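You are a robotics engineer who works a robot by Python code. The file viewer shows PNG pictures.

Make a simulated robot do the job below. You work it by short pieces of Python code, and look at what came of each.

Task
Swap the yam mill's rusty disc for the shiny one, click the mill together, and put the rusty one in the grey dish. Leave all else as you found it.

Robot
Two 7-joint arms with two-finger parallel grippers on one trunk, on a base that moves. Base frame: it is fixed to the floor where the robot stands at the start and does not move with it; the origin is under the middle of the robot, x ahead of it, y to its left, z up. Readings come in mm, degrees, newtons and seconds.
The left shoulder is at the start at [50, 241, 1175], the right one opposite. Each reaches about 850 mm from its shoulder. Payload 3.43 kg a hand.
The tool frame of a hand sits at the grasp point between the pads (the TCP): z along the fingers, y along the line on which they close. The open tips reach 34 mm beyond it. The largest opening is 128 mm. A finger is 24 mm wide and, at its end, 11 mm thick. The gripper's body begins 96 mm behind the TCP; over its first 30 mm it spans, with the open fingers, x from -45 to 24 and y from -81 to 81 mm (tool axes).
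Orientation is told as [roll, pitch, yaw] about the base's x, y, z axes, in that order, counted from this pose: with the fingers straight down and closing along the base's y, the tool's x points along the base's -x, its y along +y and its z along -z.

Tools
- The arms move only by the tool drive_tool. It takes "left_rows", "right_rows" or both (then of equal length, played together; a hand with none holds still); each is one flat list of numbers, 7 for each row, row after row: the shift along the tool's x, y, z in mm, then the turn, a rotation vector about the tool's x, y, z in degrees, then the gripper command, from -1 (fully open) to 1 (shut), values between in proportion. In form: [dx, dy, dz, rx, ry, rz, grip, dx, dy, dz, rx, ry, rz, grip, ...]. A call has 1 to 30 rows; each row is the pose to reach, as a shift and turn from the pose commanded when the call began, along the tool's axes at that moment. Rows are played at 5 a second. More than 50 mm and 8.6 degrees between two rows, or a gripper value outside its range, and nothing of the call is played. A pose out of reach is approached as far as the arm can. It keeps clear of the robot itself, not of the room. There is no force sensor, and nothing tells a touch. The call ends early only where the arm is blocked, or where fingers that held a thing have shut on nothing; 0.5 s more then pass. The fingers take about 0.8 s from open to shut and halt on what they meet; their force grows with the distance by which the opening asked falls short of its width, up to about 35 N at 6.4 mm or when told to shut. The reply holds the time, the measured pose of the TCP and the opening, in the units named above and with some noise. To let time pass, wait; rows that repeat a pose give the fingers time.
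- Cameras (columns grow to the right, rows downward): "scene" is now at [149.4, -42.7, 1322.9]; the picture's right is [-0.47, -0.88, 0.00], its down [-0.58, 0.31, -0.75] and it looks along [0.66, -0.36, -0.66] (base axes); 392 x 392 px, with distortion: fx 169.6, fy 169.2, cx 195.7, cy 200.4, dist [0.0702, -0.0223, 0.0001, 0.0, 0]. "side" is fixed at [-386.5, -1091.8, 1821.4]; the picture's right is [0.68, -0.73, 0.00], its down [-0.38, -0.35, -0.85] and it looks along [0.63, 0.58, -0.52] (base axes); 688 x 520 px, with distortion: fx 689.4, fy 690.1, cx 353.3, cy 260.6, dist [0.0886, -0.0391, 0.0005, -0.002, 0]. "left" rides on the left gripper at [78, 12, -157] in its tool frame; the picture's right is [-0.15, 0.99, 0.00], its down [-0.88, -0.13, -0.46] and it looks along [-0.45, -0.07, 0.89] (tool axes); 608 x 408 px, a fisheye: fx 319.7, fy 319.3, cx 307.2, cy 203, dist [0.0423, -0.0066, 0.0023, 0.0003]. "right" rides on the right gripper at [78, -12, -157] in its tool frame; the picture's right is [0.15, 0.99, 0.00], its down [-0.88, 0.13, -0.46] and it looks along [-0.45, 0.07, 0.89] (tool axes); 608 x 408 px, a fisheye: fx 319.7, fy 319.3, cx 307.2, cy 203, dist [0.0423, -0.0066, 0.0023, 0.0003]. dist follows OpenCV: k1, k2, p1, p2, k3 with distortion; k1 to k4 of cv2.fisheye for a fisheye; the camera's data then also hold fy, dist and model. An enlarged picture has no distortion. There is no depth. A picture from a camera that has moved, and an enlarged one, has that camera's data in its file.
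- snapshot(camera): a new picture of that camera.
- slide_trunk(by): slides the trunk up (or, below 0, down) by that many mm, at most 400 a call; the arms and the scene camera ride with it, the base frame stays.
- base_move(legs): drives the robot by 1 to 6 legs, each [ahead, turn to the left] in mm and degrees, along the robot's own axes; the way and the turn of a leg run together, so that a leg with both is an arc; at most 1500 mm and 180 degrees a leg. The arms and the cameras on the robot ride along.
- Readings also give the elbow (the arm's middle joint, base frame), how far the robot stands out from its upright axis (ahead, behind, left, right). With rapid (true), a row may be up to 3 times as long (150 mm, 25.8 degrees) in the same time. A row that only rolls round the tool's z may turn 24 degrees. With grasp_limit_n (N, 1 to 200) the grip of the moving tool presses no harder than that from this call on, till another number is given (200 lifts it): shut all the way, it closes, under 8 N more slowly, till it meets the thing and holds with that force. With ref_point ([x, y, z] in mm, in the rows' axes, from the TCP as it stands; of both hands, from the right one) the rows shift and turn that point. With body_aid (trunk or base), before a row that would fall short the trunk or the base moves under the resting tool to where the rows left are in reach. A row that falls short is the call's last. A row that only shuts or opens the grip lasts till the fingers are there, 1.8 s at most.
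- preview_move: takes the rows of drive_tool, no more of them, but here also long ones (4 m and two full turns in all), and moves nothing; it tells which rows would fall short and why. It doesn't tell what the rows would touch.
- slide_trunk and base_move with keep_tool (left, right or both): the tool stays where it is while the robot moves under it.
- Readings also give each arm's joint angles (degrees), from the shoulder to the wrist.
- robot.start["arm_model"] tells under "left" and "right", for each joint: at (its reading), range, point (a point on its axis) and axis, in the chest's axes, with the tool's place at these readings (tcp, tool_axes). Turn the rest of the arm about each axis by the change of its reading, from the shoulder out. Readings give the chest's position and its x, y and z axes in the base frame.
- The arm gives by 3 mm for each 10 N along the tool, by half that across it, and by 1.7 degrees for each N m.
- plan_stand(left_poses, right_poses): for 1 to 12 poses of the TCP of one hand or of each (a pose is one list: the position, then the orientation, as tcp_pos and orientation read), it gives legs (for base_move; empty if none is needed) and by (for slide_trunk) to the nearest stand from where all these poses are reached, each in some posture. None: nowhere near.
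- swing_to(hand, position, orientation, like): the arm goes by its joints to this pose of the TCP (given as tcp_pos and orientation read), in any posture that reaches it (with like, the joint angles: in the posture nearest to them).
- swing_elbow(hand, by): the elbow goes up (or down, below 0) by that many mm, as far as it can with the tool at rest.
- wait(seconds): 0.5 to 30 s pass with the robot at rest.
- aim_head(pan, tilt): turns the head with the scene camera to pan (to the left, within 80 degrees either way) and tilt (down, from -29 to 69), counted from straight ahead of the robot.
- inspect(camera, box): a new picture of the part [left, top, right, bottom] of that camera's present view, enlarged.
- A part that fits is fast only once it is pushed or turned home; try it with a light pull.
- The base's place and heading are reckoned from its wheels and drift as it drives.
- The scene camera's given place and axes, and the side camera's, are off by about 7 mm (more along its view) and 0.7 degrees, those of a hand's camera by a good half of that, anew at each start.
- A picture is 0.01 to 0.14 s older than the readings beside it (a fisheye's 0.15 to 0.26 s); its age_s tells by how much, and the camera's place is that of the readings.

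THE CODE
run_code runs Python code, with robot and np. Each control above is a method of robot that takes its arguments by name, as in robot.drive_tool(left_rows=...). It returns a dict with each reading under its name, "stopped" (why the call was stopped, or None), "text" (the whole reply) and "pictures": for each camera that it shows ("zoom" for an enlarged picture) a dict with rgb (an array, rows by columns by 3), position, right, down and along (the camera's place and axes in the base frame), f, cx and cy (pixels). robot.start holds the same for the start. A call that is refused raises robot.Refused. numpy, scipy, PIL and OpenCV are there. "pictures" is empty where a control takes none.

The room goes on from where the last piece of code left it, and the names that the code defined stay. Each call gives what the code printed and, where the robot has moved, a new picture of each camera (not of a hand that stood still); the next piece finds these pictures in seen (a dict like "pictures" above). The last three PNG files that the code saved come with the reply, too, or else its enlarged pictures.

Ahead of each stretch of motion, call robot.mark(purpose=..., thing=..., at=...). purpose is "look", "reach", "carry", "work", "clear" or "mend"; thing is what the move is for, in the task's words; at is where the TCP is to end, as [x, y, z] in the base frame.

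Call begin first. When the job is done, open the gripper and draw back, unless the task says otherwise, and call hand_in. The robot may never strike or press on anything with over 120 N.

Request:
begin()

```text
The code runs in /workdir/runs/start0.
clock: 0.0
left_tcp_pos: [586.3, 49.8, 1034.5]
left_orientation: [0.1, 0.0, 0.1]
left_width: 128.3
left_joint angles: [109.7, 1.0, -114.3, 45.9, -59.5, 87.7, -139.9]
left_elbow: [344.3, 232.6, 1272.7]
right_tcp_pos: [361.2, -396.1, 1161.8]
right_orientation: [0.1, 0.0, 0.1]
right_width: 128.0
right_joint angles: [-9.0, 118.5, 30.7, 102.4, -57.4, 101.5, -154.1]
right_elbow: [93.1, -506.7, 1328.2]
trunk travel left (down, up): [-347.0, 54.0]
robot x, y, heading: [1.0, 0.3, -0.2]
stands out: [634.0, 280.0, 302.0, 580.0]
chest position: [0.1, -1.2, 1175.6]
chest axes: [[1.0, 0.0, 0.0], [0.0, 1.0, 0.0], [0.0, 0.0, 1.0]]
head pan, tilt: [-28.3, 41.5]
at 0 s; pictures: scene, right, left, side
```

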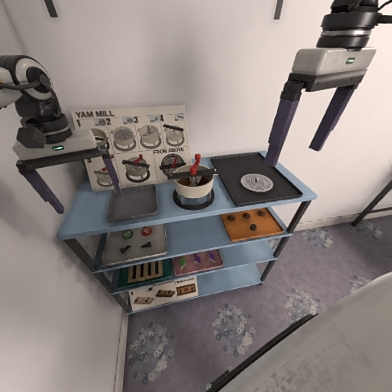

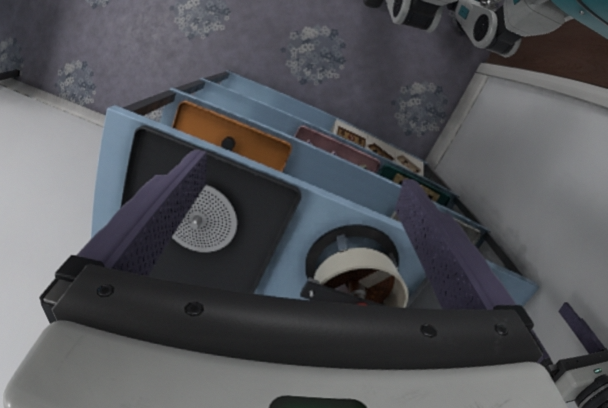

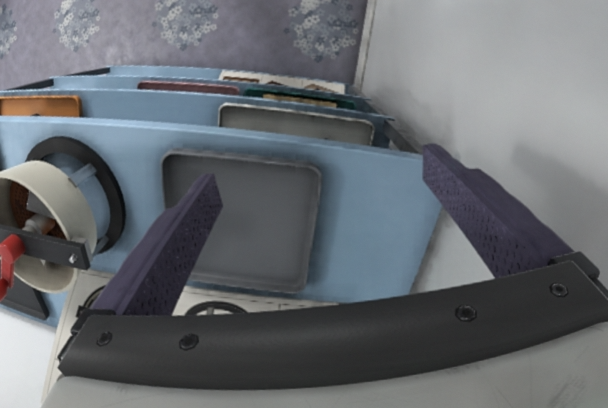

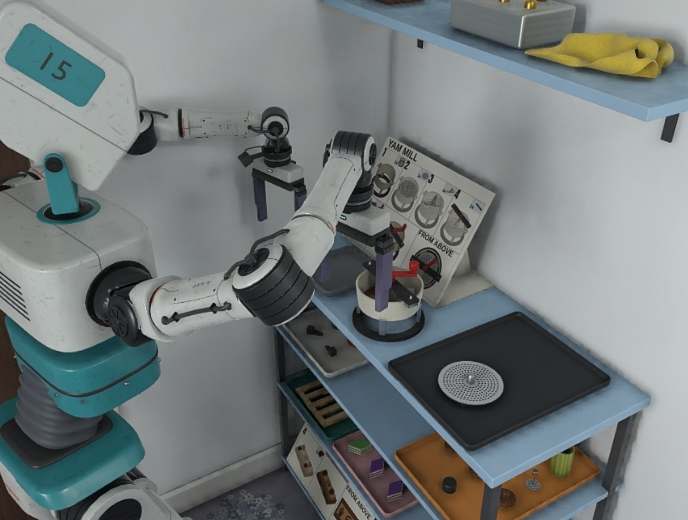

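```python
from PIL import Image
def sv(p,name):
    Image.fromarray(p['rgb']).save(name)
r=robot.inspect(camera='scene',box=[70,100,200,200]); p=r['pictures']['zoom']; sv(p,'a.png'); print(p['rgb'].shape, {k:v for k,v in p.items() if k!='rgb'})
r=robot.inspect(camera='scene',box=[160,145,230,215]); sv(r['pictures']['zoom'],'b.png')
r=robot.inspect(camera='side',box=[340,240,450,350]); sv(r['pictures']['zoom'],'c.png')
print(r['text'])
print(robot.start.keys()); print(robot.start['arm_model'])
```

```text
(392, 392, 3) {'position': array([ 149.4,  -42.7, 1322.9]), 'right': array([-0.4737, -0.8807,  0.    ]), 'down': array([-0.583 ,  0.3136, -0.7495]), 'along': array([ 0.6601, -0.3551, -0.662 ]), 'f': 526.8, 'cx': 378.6, 'cy': 349.6, 'age_s': 0.037}
4.70 times; it has an f, cx and cy of its own
dict_keys(['stopped', 'text', 'clock', 'left_tcp_pos', 'left_orientation', 'left_width', 'left_joint angles', 'left_elbow', 'right_tcp_pos', 'right_orientation', 'right_width', 'right_joint angles', 'right_elbow', 'trunk travel left (down, up)', 'robot x, y, heading', 'stands out', 'chest position', 'chest axes', 'head pan, tilt', 'pictures', 'arm_model'])
{'left': {'at': [109.69, 1.01, -114.25, 45.87, -59.51, 87.71, -139.94], 'range': [[-66.0, 170.0], [-23.0, 147.0], [-147.0, 147.0], [2.0, 144.0], [-164.0, 164.0], [-115.0, 115.0], [-172.0, 172.0]], 'point': [[50.0, 176.7, 0.0], [50.0, 241.1, 0.0], [137.5, 242.8, 31.3], [344.9, 228.4, 96.8], [429.8, 179.7, 103.2], [586.0, 48.7, 95.2], [586.0, 48.7, 40.2]], 'axis': [[0.0, -1.0, 0.0], [-0.337, 0.0, 0.9415], [-0.9414, -0.0176, -0.3369], [0.3004, 0.4107, -0.8608], [-0.7656, 0.6421, 0.0392], [0.6426, 0.7662, 0.0004], [-0.0008, 0.0002, 1.0]], 'slides': [False, False, False, False, False, False, False], 'tcp': [586.2, 48.6, -140.8], 'tool_axes':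 [[-1.0, -0.0013, -0.0008], [-0.0013, 1.0, -0.0002], [0.0008, -0.0002, -1.0]]}, 'right': {'at': [-8.99, 118.55, 30.68, 102.44, -57.39, 101.49, -154.13], 'range': [[-66.0, 170.0], [-23.0, 147.0], [-147.0, 147.0], [2.0, 144.0], [-164.0, 164.0], [-115.0, 115.0], [-172.0, 172.0]], 'point': [[50.0, -176.8, 0.0], [50.0, -241.2, 0.0], [56.9, -322.8, 43.9], [91.5, -508.6, 152.5], [181.6, -483.7, 182.2], [361.5, -396.5, 222.9], [361.5, -396.4, 167.9]], 'axis': [[0.0, -1.0, 0.0], [-0.9877, 0.0, 0.1562], [0.0747, -0.8784, 0.472], [-0.3859, 0.411, 0.8259], [0.8818, 0.4274, 0.1993], [-0.4363, 0.8998, 0.0008], [-0.0002, 0.0008, -1.0]], 'slides': [False, False, False, False, False, False, False], 'tcp': [361.5, -396.3, -13.1], 'tool_axes': [[-1.0, 0.0001, 0.0002], [0.0001, 1.0, 0.0008], [-0.0002, 0.0008, -1.0]]}}
at 0 s; pictures: a.png, b.png, c.png
```

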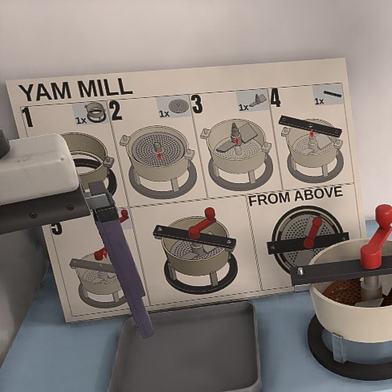

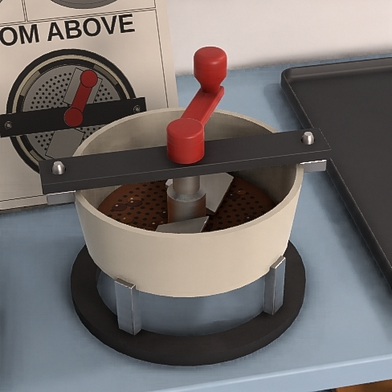

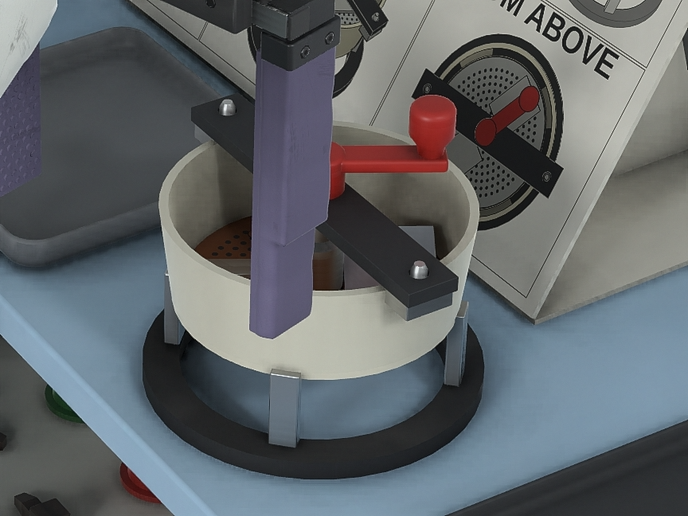

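```python
def zs(cam,box,name=None,scale=1):
    r=robot.inspect(camera=cam,box=box); p=r['pictures']['zoom']
    if name:
        im=Image.fromarray(p['rgb'])
        if scale!=1: im=im.resize((int(im.width*scale),int(im.height*scale)),Image.LANCZOS)
        im.save(name)
    return p
zs('scene',[100,108,150,158],'a.png',2)
zs('scene',[140,105,190,155],'b.png',2)
zs('side',[360,130,500,270],'c.png',1.5)
```

```text
at 0 s; pictures: a.png, b.png, c.png
```

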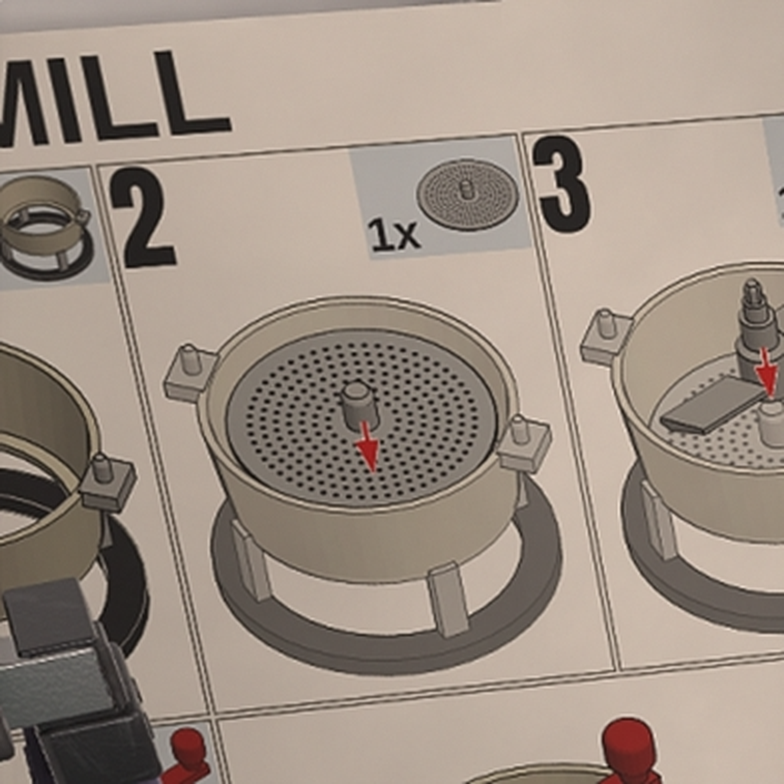

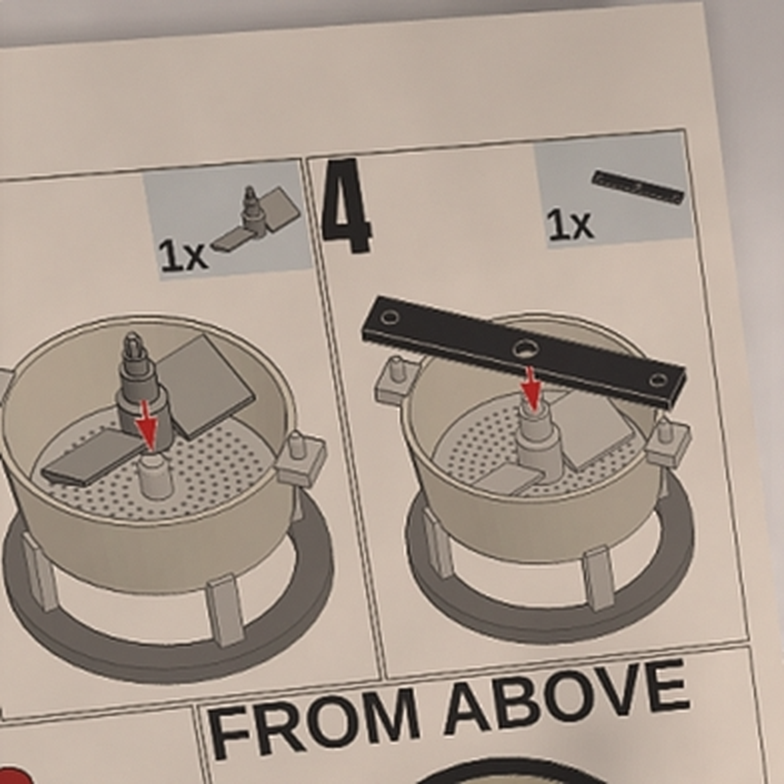

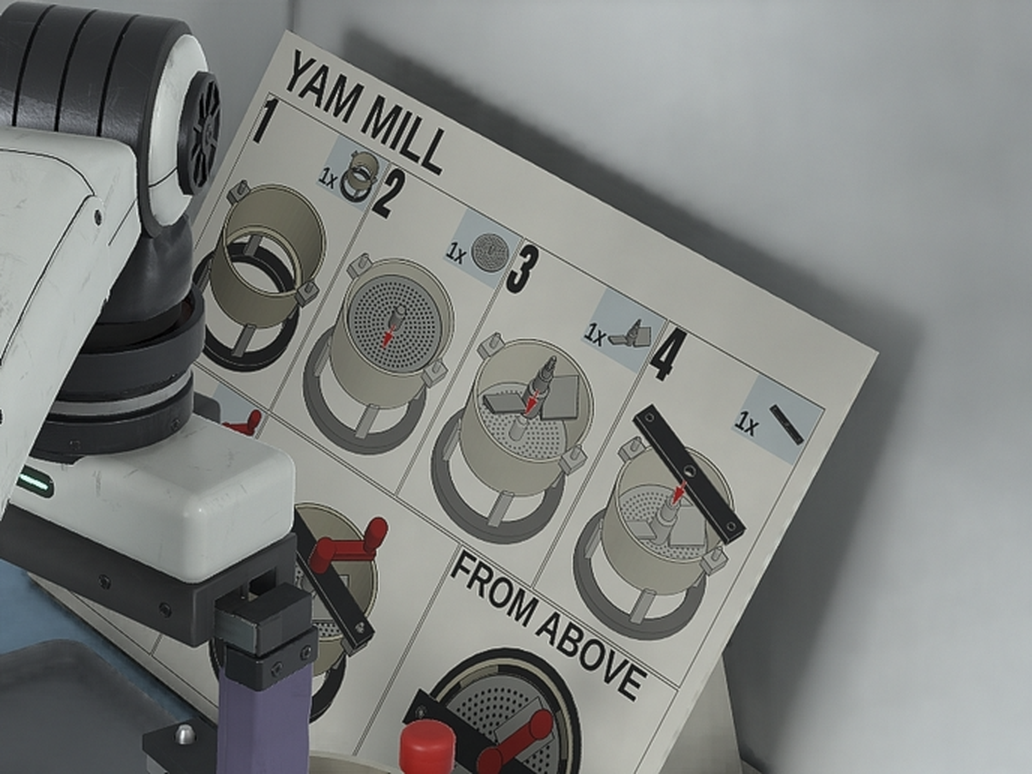

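```python
zs('scene',[85,145,155,200],'a.png',2)
zs('side',[425,345,520,415],'b.png',1.3)
zs('scene',[232,160,282,205],'c.png',2)
```

```text
at 0 s; pictures: a.png, b.png, c.png
```

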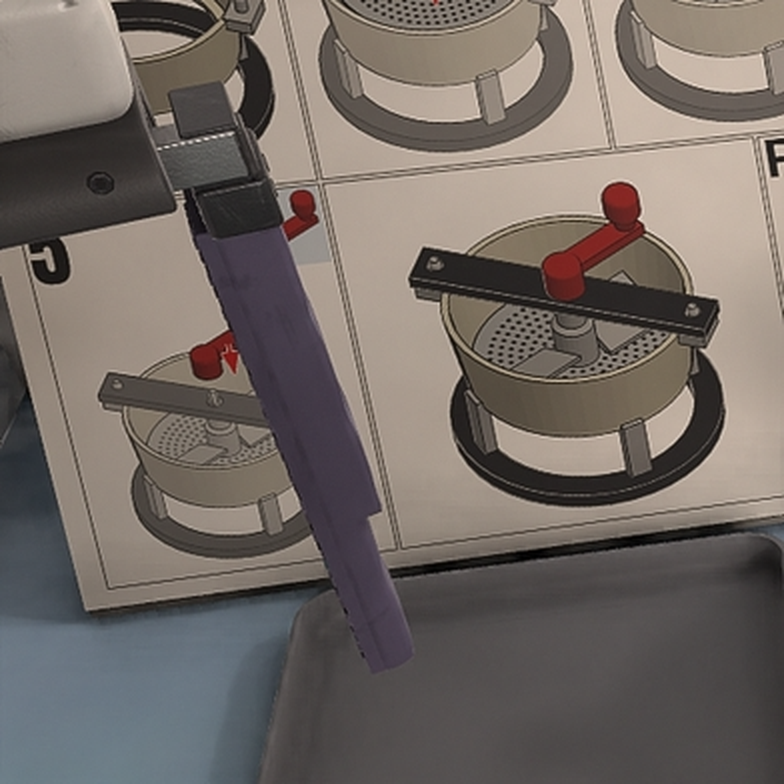

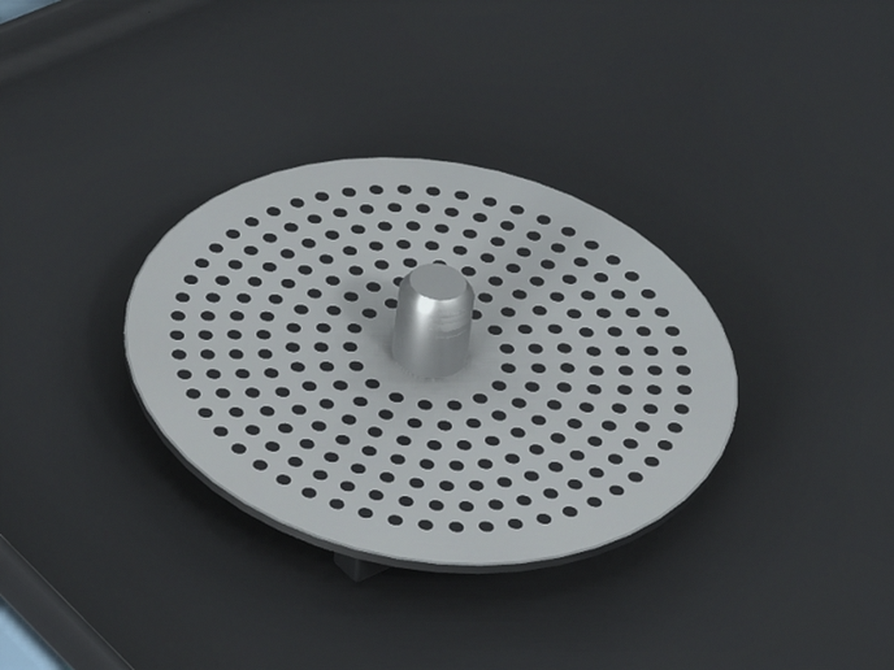

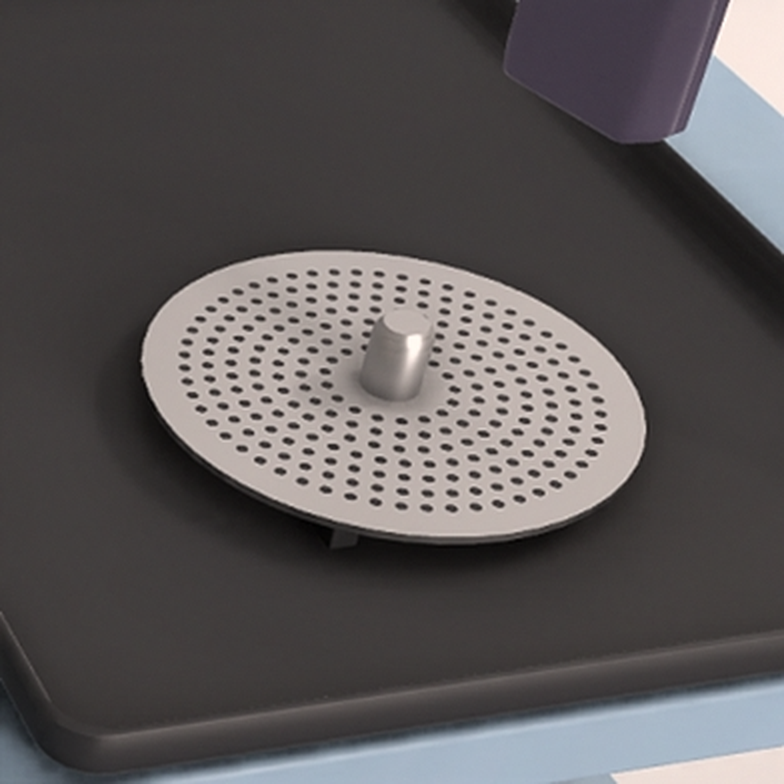

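```python
pl=zs('left',[0,130,150,330],'a.png',1.5)
pr=zs('right',[290,215,420,315],'b.png',1.5)
pr2=zs('right',[160,175,260,260],'c.png',1.5)
for p in (pl,pr,pr2): print(p['rgb'].shape,{k:v for k,v in p.items() if k!='rgb'})
for k,p in robot.start['pictures'].items(): print(k,{k:v for k,v in p.items() if k!='rgb'})
```

```text
(608, 608, 3) {'position': array([ 508.5,   60.6, 1190.2]), 'right': array([ 0.1457,  0.9893, -0.0013]), 'down': array([ 0.8799, -0.1291,  0.4573]), 'along': array([ 0.4522, -0.0677, -0.8893]), 'f': 658.0, 'cx': 953.4, 'cy': 214.7, 'age_s': 0.202}
(608, 608, 3) {'position': array([ 283.6, -406.7, 1320.5]), 'right': array([-0.1467,  0.9891,  0.0022]), 'down': array([0.8805, 0.1295, 0.4558]), 'along': array([ 0.4506,  0.0688, -0.8901]), 'f': 1392.9, 'cx': 77.6, 'cy': 14.1, 'age_s': 0.207}
(608, 608, 3) {'position': array([ 283.6, -406.7, 1320.5]), 'right': array([-0.1467,  0.9891,  0.0022]), 'down': array([0.8805, 0.1295, 0.4558]), 'along': array([ 0.4506,  0.0688, -0.8901]), 'f': 1751.4, 'cx': 868.4, 'cy': 217.4, 'age_s': 0.207}
scene {'position': array([ 149.4,  -42.7, 1322.9]), 'right': array([-0.4737, -0.8807,  0.    ]), 'down': array([-0.583 ,  0.3136, -0.7495]), 'along': array([ 0.6601, -0.3551, -0.662 ]), 'f': 169.6, 'cx': 195.7, 'cy': 200.4, 'fy': 169.2, 'dist': array([ 0.0702, -0.0223,  0.0001,  0.    ,  0.    ]), 'model': 'radial', 'age_s': 0.037}
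right {'position': array([ 283.6, -406.7, 1320.5]), 'right': array([-0.1467,  0.9891,  0.0022]), 'down': array([0.8805, 0.1295, 0.4558]), 'along': array([ 0.4506,  0.0688, -0.8901]), 'f': 319.7, 'cx': 307.2, 'cy': 203.0, 'fy': 319.3, 'dist': array([ 0.0423, -0.0066,  0.0023,  0.0003]), 'model': 'fisheye', 'age_s': 0.207}
left {'position': array([ 508.5,   60.6, 1190.2]), 'right': array([ 0.1457,  0.9893, -0.0013]), 'down': array([ 0.8799, -0.1291,  0.4573]), 'along': array([ 0.4522, -0.0677, -0.8893]), 'f': 319.7, 'cx': 307.2, 'cy': 203.0, 'fy': 319.3, 'dist': array([ 0.0423, -0.0066,  0.0023,  0.0003]), 'model': 'fisheye', 'age_s': 0.202}
side {'position': array([ -386.5, -1091.8,  1821.4]), 'right': array([ 0.6811, -0.7322,  0.    ]), 'down': array([-0.3805, -0.354 , -0.8543]), 'along': array([ 0.6255,  0.5819, -0.5197]), 'f': 689.4, 'cx': 353.3, 'cy': 260.6, 'fy': 690.1, 'dist': array([ 0.0886, -0.0391,  0.0005, -0.002 ,  0.    ]), 'model': 'radial', 'age_s': 0.107}
at 0 s; pictures: a.png, b.png, c.png
```

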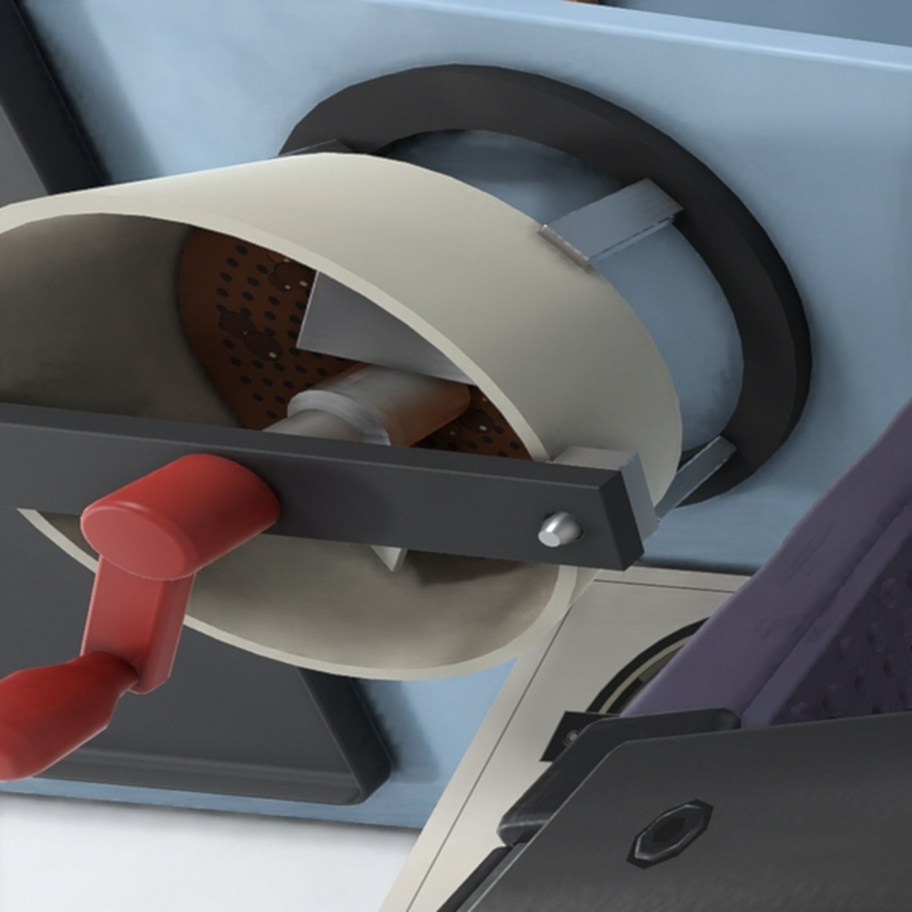

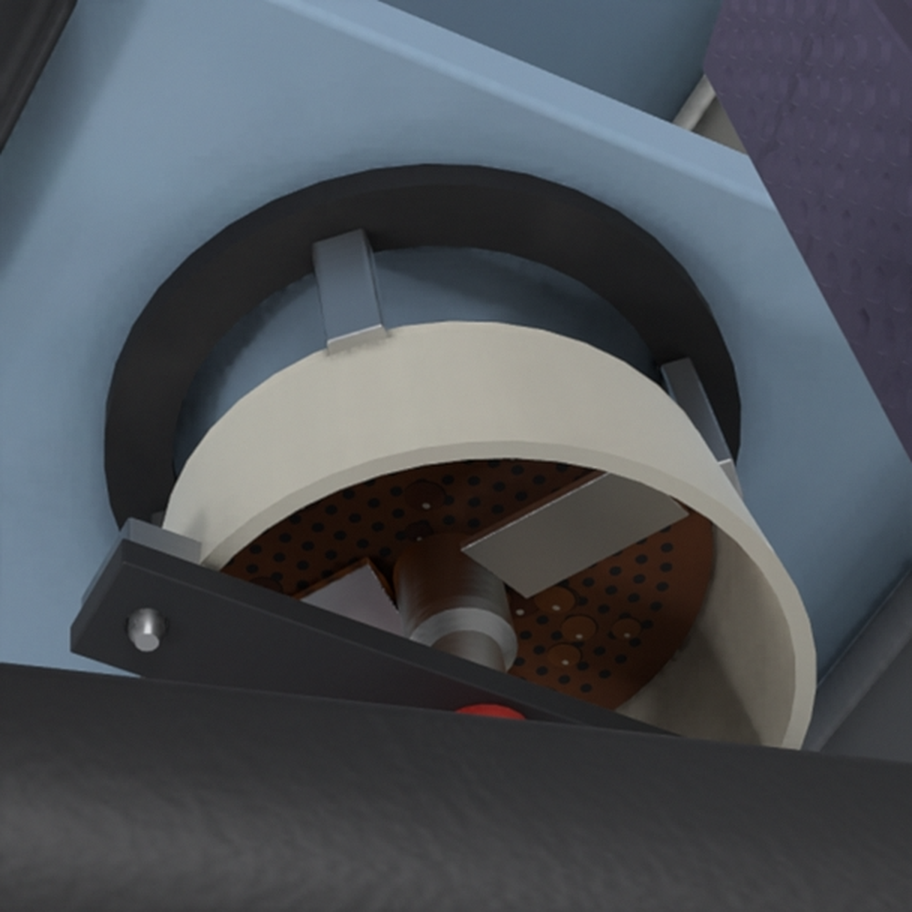

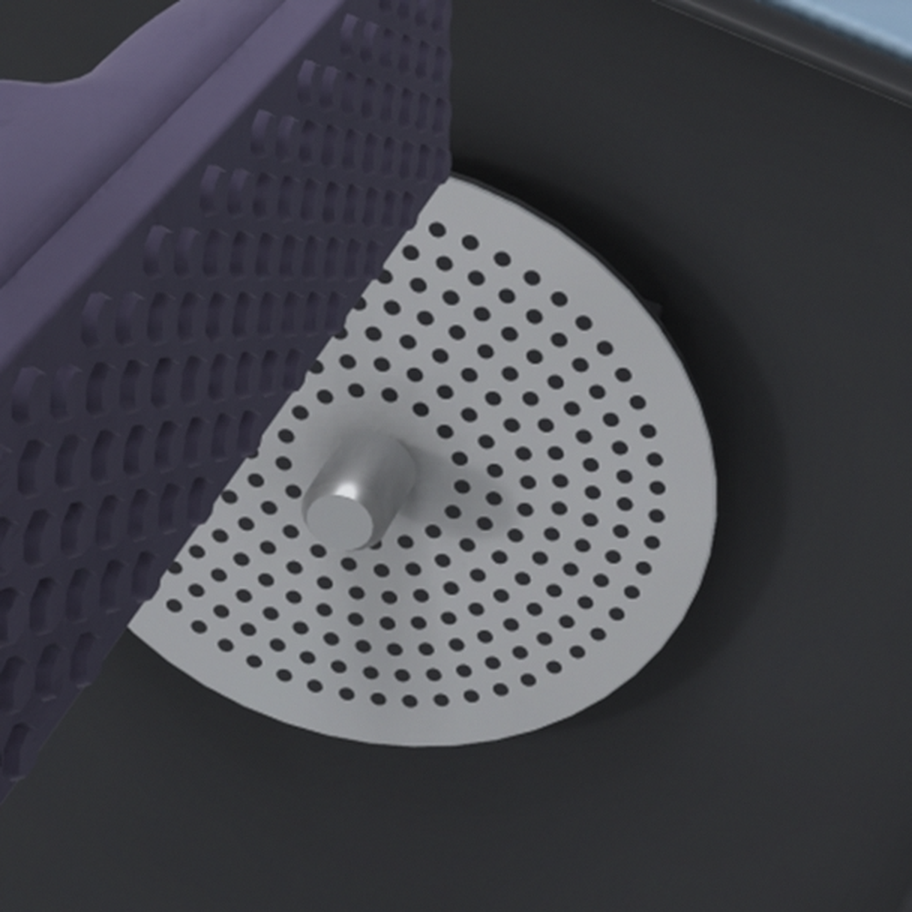

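```python
import cv2, pickle
from scipy.spatial.transform import Rotation as Rot
from scipy.optimize import least_squares
from PIL import ImageDraw
np.set_printoptions(precision=2,suppress=True,linewidth=160)
def ray(p,u,v):
    if 'dist' in p and p.get('dist') is not None:
        K=np.array([[p['f'],0,p['cx']],[0,p.get('fy',p['f']),p['cy']],[0,0,1.]])
        pt=np.array([[[u,v]]],float)
        if p['model']=='fisheye': x,y=cv2.fisheye.undistortPoints(pt,K,np.array(p['dist'],float))[0,0]
        else: x,y=cv2.undistortPoints(pt,K,np.array(p['dist'],float))[0,0]
    else:
        x=(u-p['cx'])/p['f']; y=(v-p['cy'])/p['f']
    d=p['right']*x+p['down']*y+p['along']
    return np.array(p['position'],float), d/np.linalg.norm(d)
def proj(p,X):
    X=np.atleast_2d(np.array(X,float))-p['position']
    c=np.stack([X@p['right'],X@p['down'],X@p['along']],1)
    if 'dist' in p and p.get('dist') is not None:
        K=np.array([[p['f'],0,p['cx']],[0,p.get('fy',p['f']),p['cy']],[0,0,1.]])
        if p['model']=='fisheye': return cv2.fisheye.projectPoints(c[None],np.zeros(3),np.zeros(3),K,np.array(p['dist'],float))[0][0]
        return cv2.projectPoints(c,np.zeros(3),np.zeros(3),K,np.array(p['dist'],float))[0][:,0]
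    return np.stack([p['cx']+p['f']*c[:,0]/c[:,2],p['cy']+p['f']*c[:,1]/c[:,2]],1)
def tri(obs):
    A=np.zeros((3,3));b=np.zeros(3);rs=[]
    for p,u,v in obs:
        o,d=ray(p,u,v);M=np.eye(3)-np.outer(d,d);A+=M;b+=M@o;rs.append((o,M))
    X=np.linalg.solve(A,b)
    return X,[round(float(np.linalg.norm(M@(X-o))),1) for o,M in rs]
def onz(p,u,v,z):
    o,d=ray(p,u,v);return o+d*(z-o[2])/d[2]
P={}
P['l0']=pl;P['r0']=pr;P['r0d']=pr2
P['s0']=zs('scene',[162,148,227,213],'a.png',2.5)
P['d0']=zs('side',[342,250,450,345],'b.png',1.5)
P['s0d']=zs('scene',[225,150,290,215],'c.png',2.5)
P['d0d']=zs('side',[415,340,530,425])
```

```text
at 0 s; pictures: a.png, b.png, c.png
```

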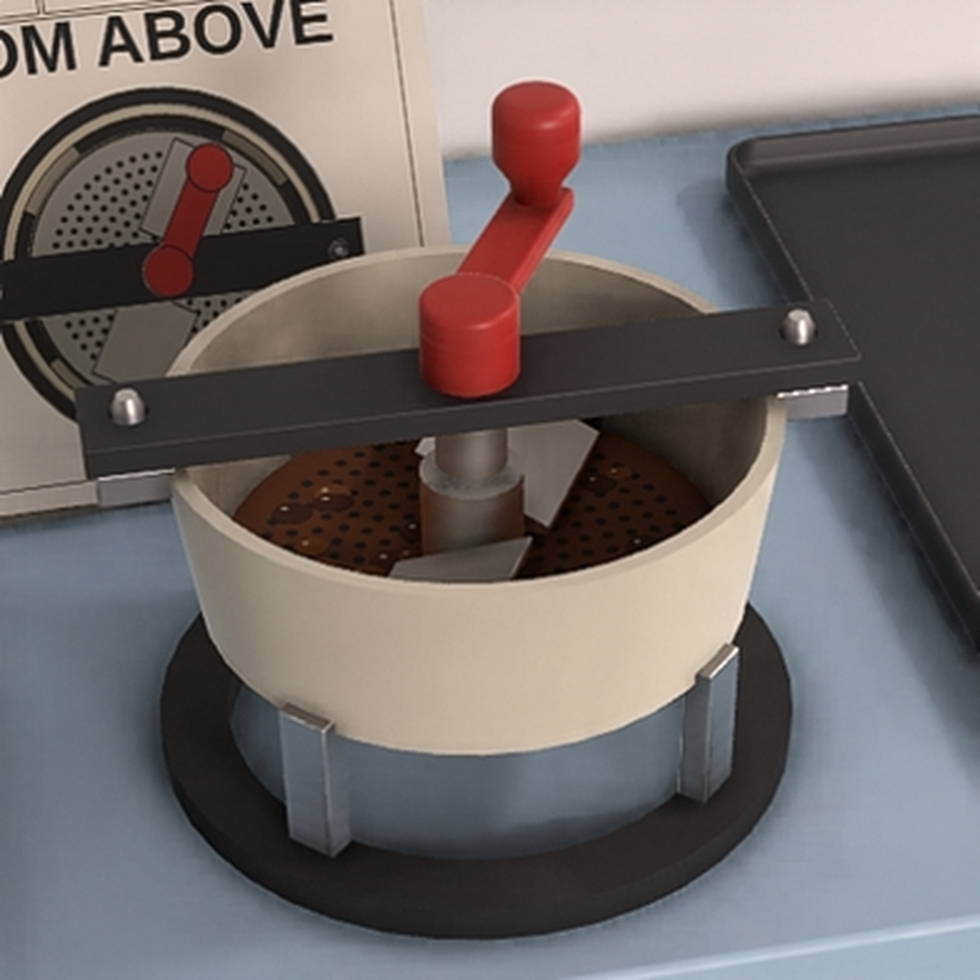

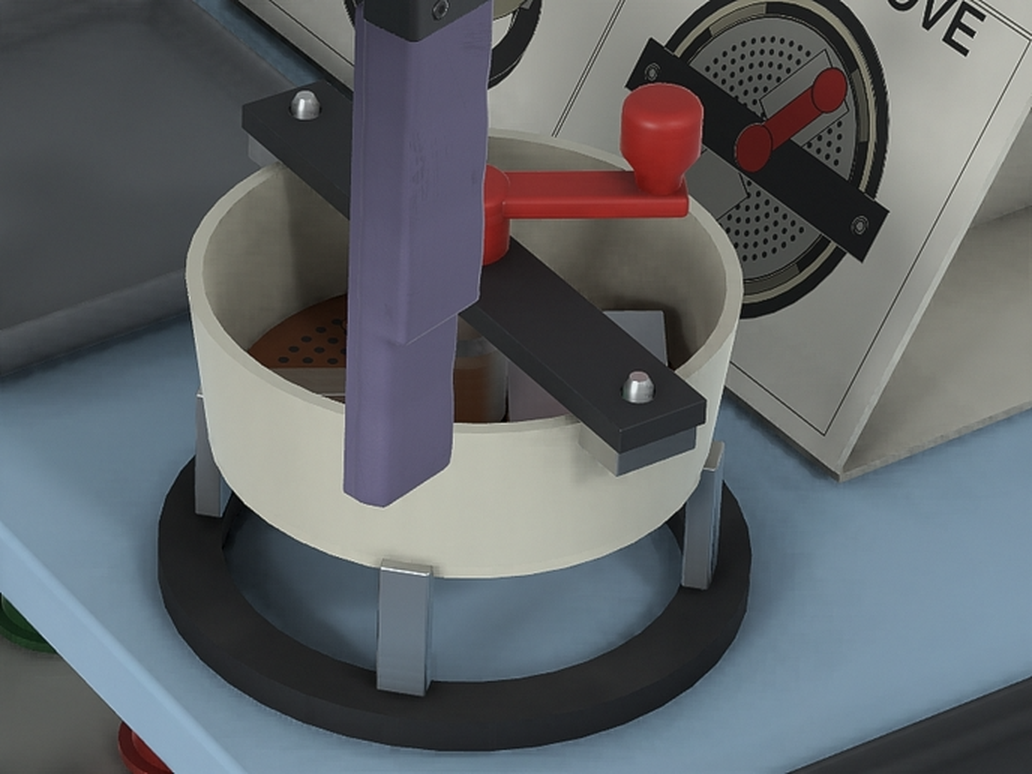

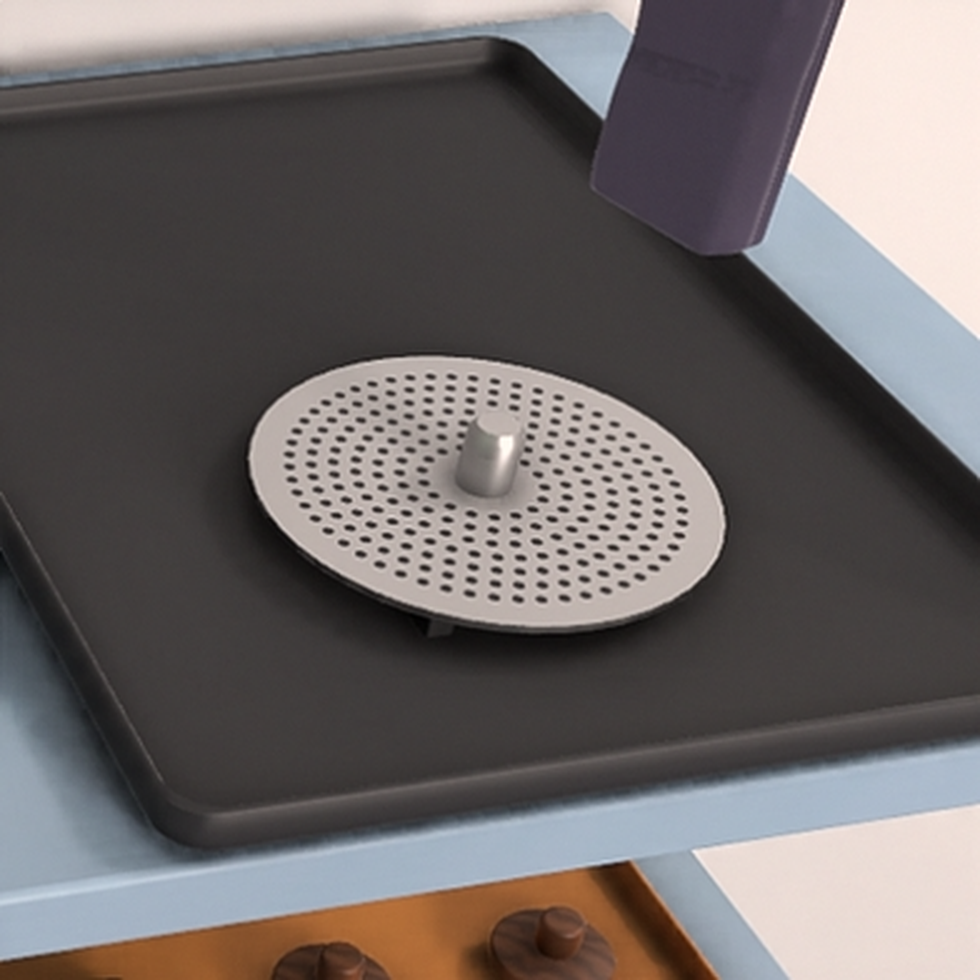

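```python
def O(k,u,v,s): return (P[k],(u+.5)/s-.5,(v+.5)/s-.5)
F={
'pinL':[O('l0',551,538,1.5),O('s0',124,395,2.5),O('d0',305,95,1.5)],
'pinR':[O('r0',146,640,1.5),O('s0',800,315,2.5),O('d0',639,377,1.5)],
'hub':[O('l0',135,541,1.5),O('s0',468,302,2.5)],
'knob':[O('s0',536,102,2.5),O('d0',662,103,1.5)],
'barLn':[O('l0',617,469,1.5),O('s0',86,452,2.5),O('d0',243,106,1.5)],
'barLf':[O('l0',625,568,1.5),O('s0',75,389,2.5),O('d0',326,81,1.5)],
'barRn':[O('r0',123,561,1.5),O('s0',860,355,2.5),O('d0',621,430,1.5)],
'barRf':[O('r0',71,651,1.5),O('s0',825,298,2.5),O('d0',706,400,1.5)],
'peg':[O('r0d',339,521,1.5),O('s0d',498,423,2.5)],
'legRn_b':[O('r0',313,243,1.5),O('d0',425,695,1.5)],
'legLn_b':[O('l0',649,178,1.5),O('s0',332,857,2.5)],
}
for k,o in F.items(): print(k,*tri(o))
Image.fromarray(P['d0d']['rgb']).resize((1032,780),Image.LANCZOS).save('a.png')
print(P['d0d']['rgb'].shape)
```

```text
pinL [ 639.09 -196.69  991.32] [7.2, 9.5, 4.3]
pinR [ 584.51 -356.44 1000.  ] [1.1, 3.3, 3.5]
hub [ 623.2  -285.75 1000.68] [5.5, 5.5]
knob [ 641.86 -316.12 1039.92] [2.8, 2.8]
barLn [ 628.71 -181.15  984.07] [10.1, 11.8, 3.5]
barLf [ 655.64 -189.89  985.62] [7.4, 9.8, 4.2]
barRn [ 568.86 -363.59  995.04] [1.2, 3.6, 3.9]
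barRf [ 594.66 -370.79  994.84] [1.4, 3.7, 3.9]
peg [ 539.47 -534.87  934.59] [0.5, 0.5]
legRn_b [ 552.15 -316.22  890.68] [2.2, 2.2]
legLn_b [ 580.77 -220.58  879.7 ] [8.8, 8.8]
(516, 688, 3)
at 0 s; pictures: a.png
```

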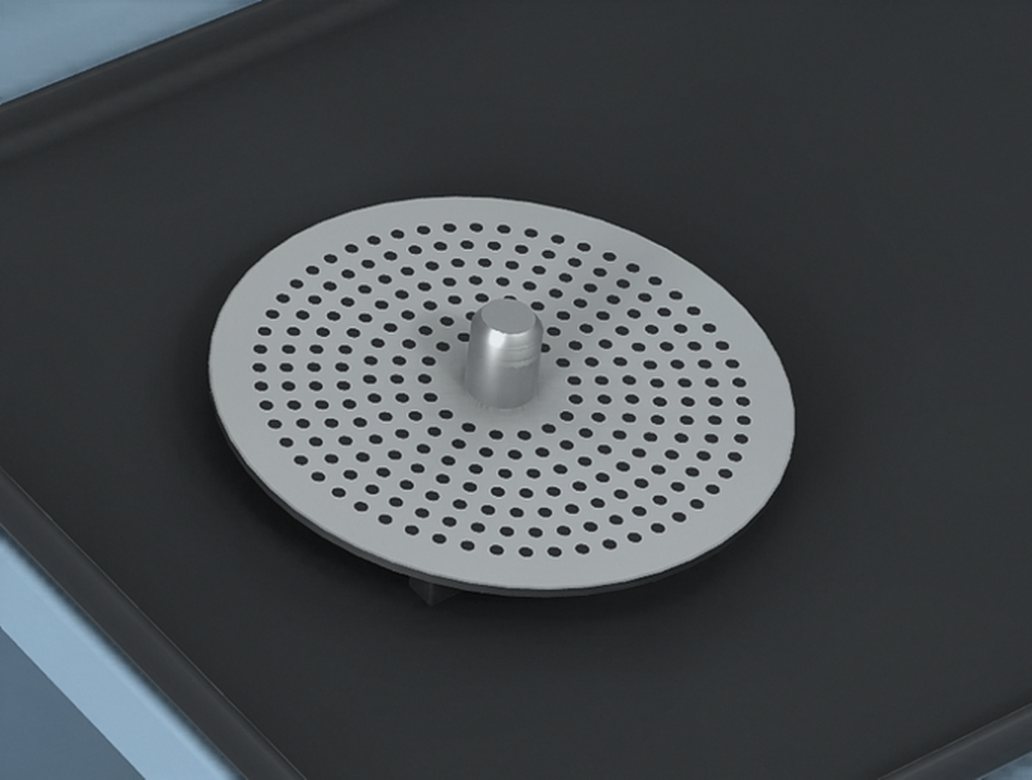

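```python
P['sR']=zs('scene',[255,40,385,170],'a.png',2.5)
P['sL']=zs('scene',[5,105,130,220],'b.png',2.5)
P['dG']=zs('side',[235,140,410,320],'c.png',1.5)
```

```text
at 0 s; pictures: a.png, b.png, c.png
```

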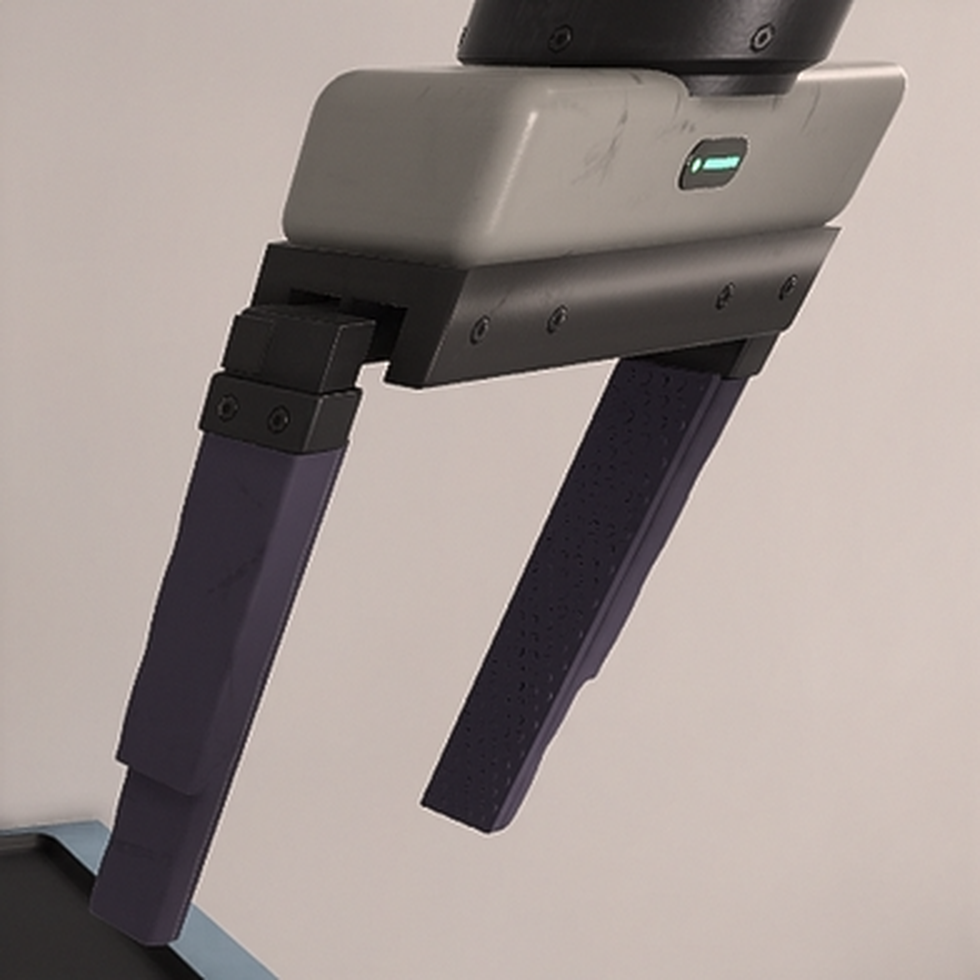

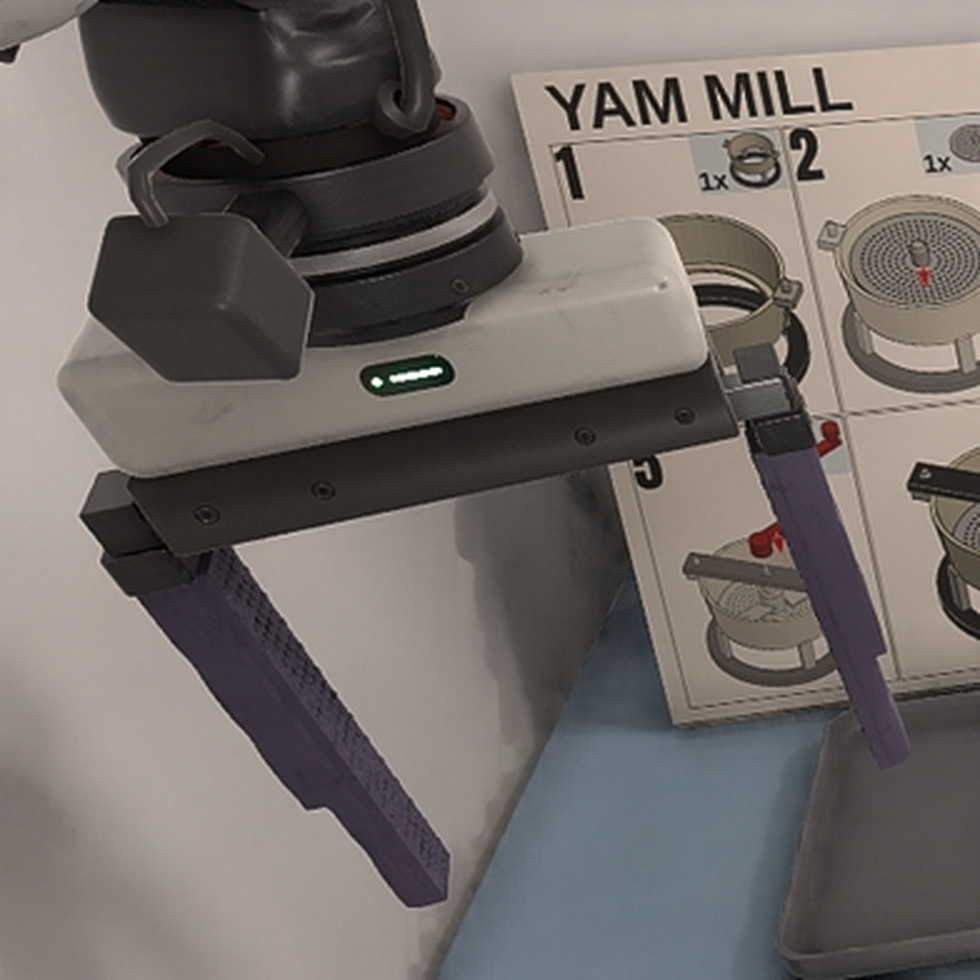

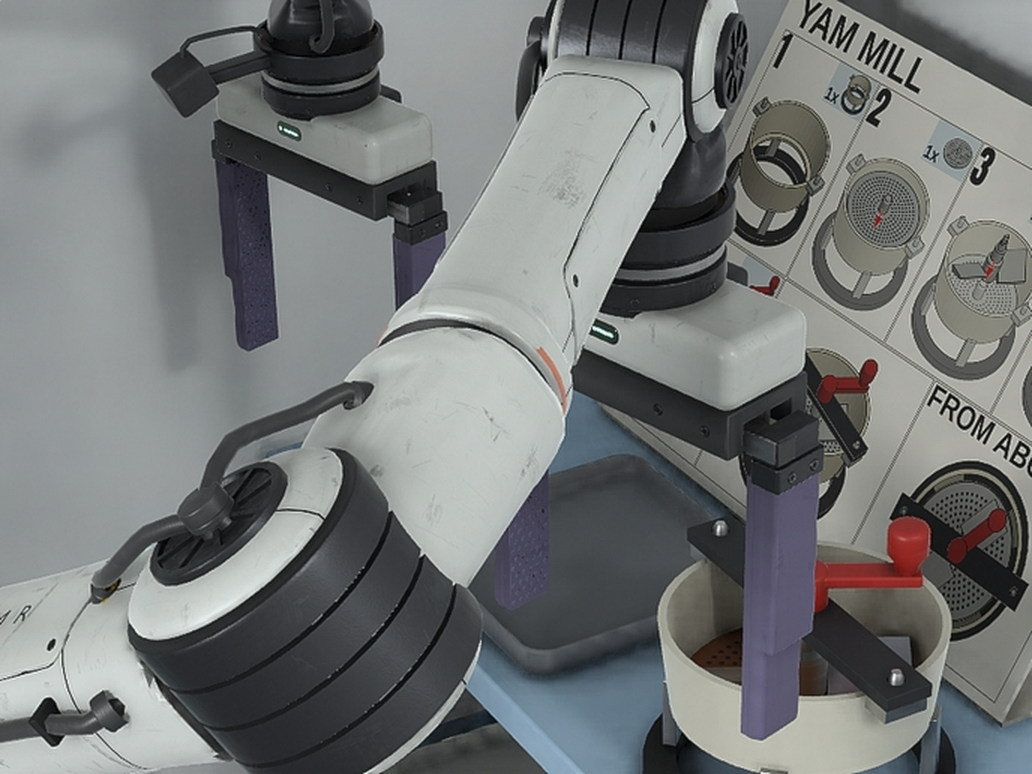

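```python
P['rA']=zs('right',[60,130,260,330],'a.png',1.5)
P['rB']=zs('right',[360,160,560,360],'b.png',1.5)
P['dGL']=zs('side',[235,145,350,230],'c.png',1.5)
```

```text
at 0 s; pictures: a.png, b.png, c.png
```

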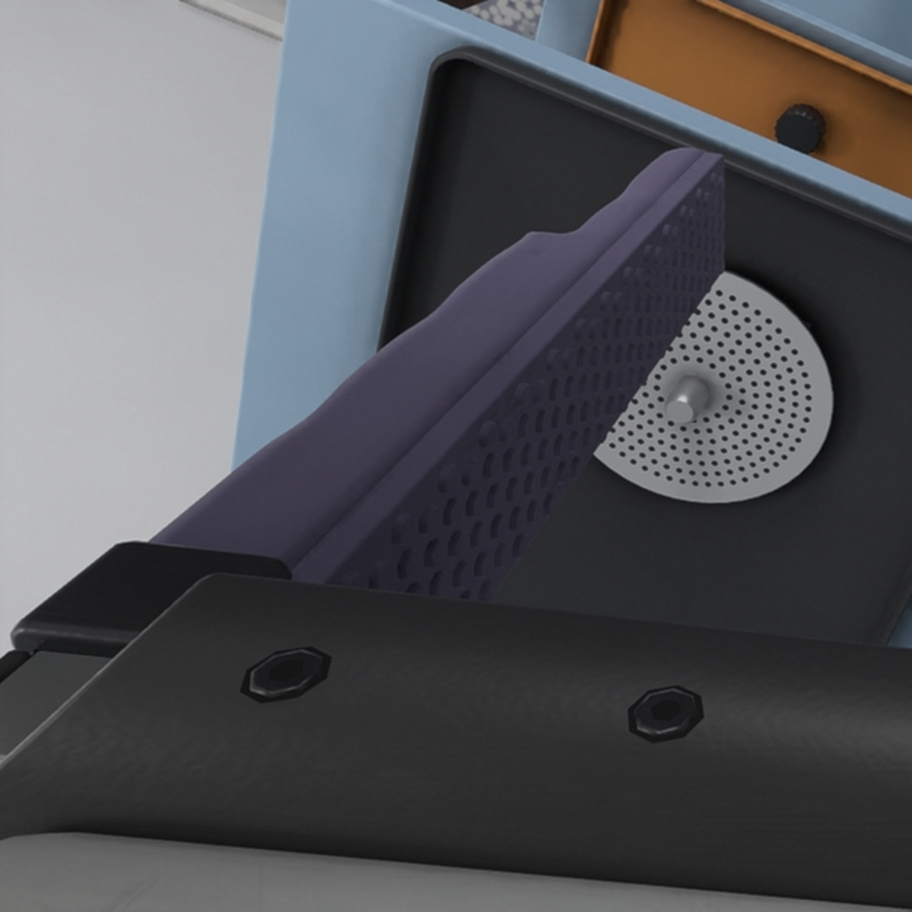

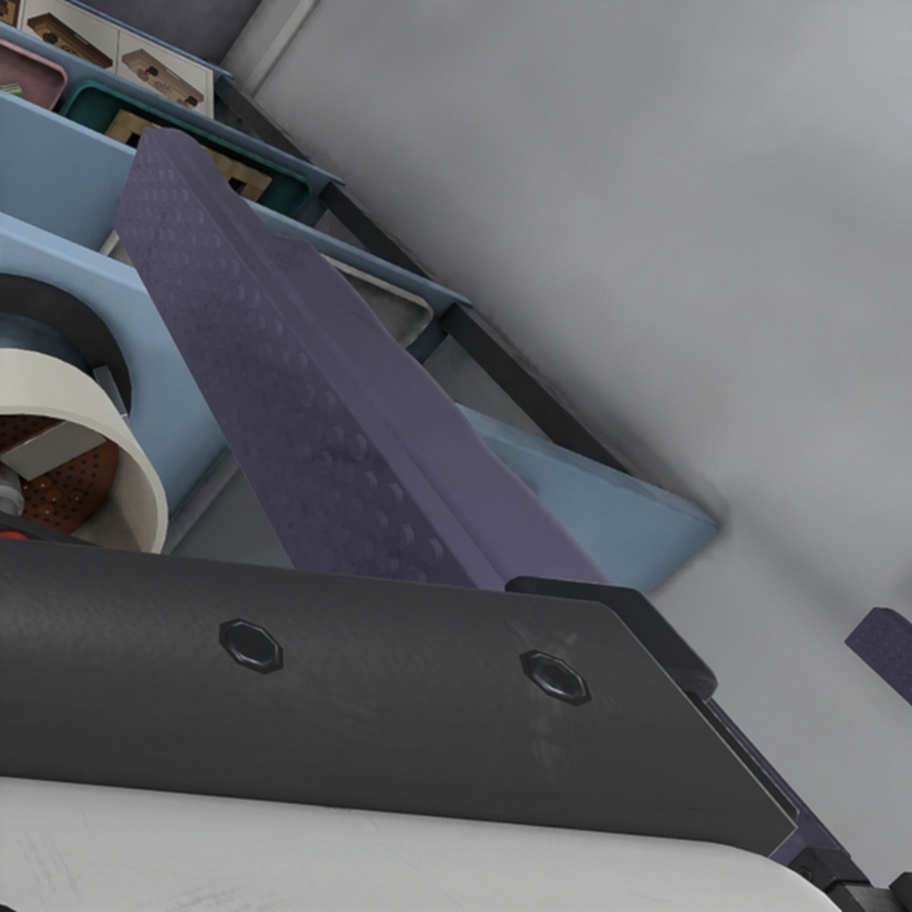

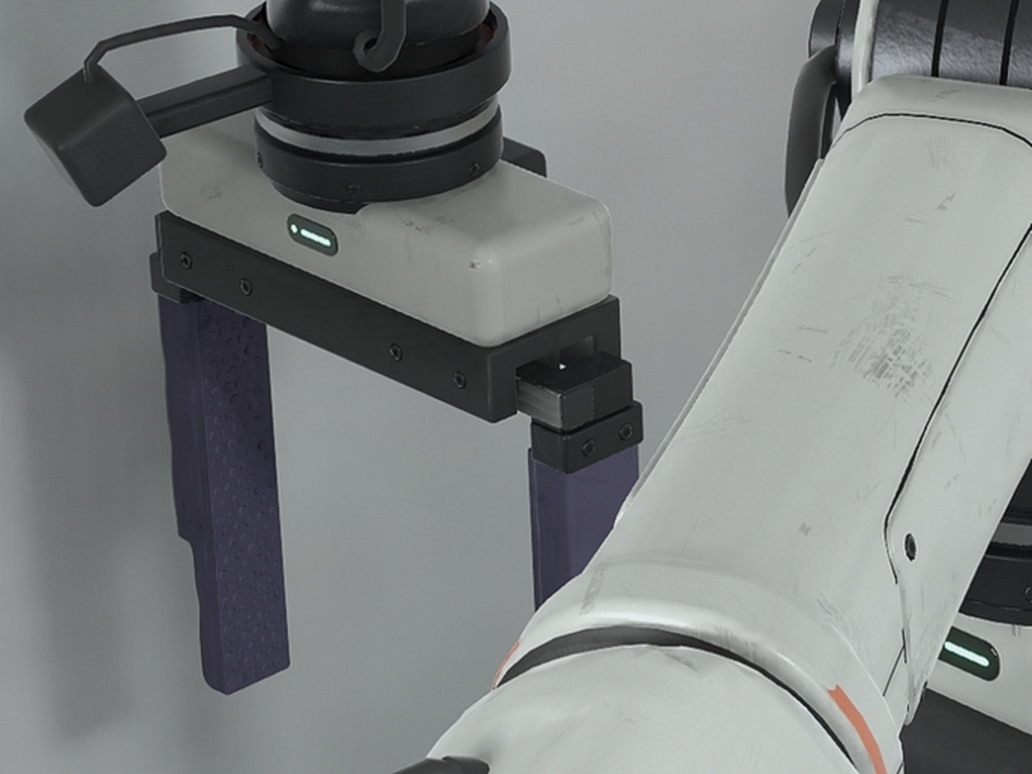

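```python
P['lA']=zs('left',[60,160,260,360],'a.png',1.5)
P['lB']=zs('left',[400,130,600,330],'b.png',1.5)
P['dGR']=zs('side',[300,215,425,315],'c.png',1.5)
```

```text
at 0 s; pictures: a.png, b.png, c.png
```

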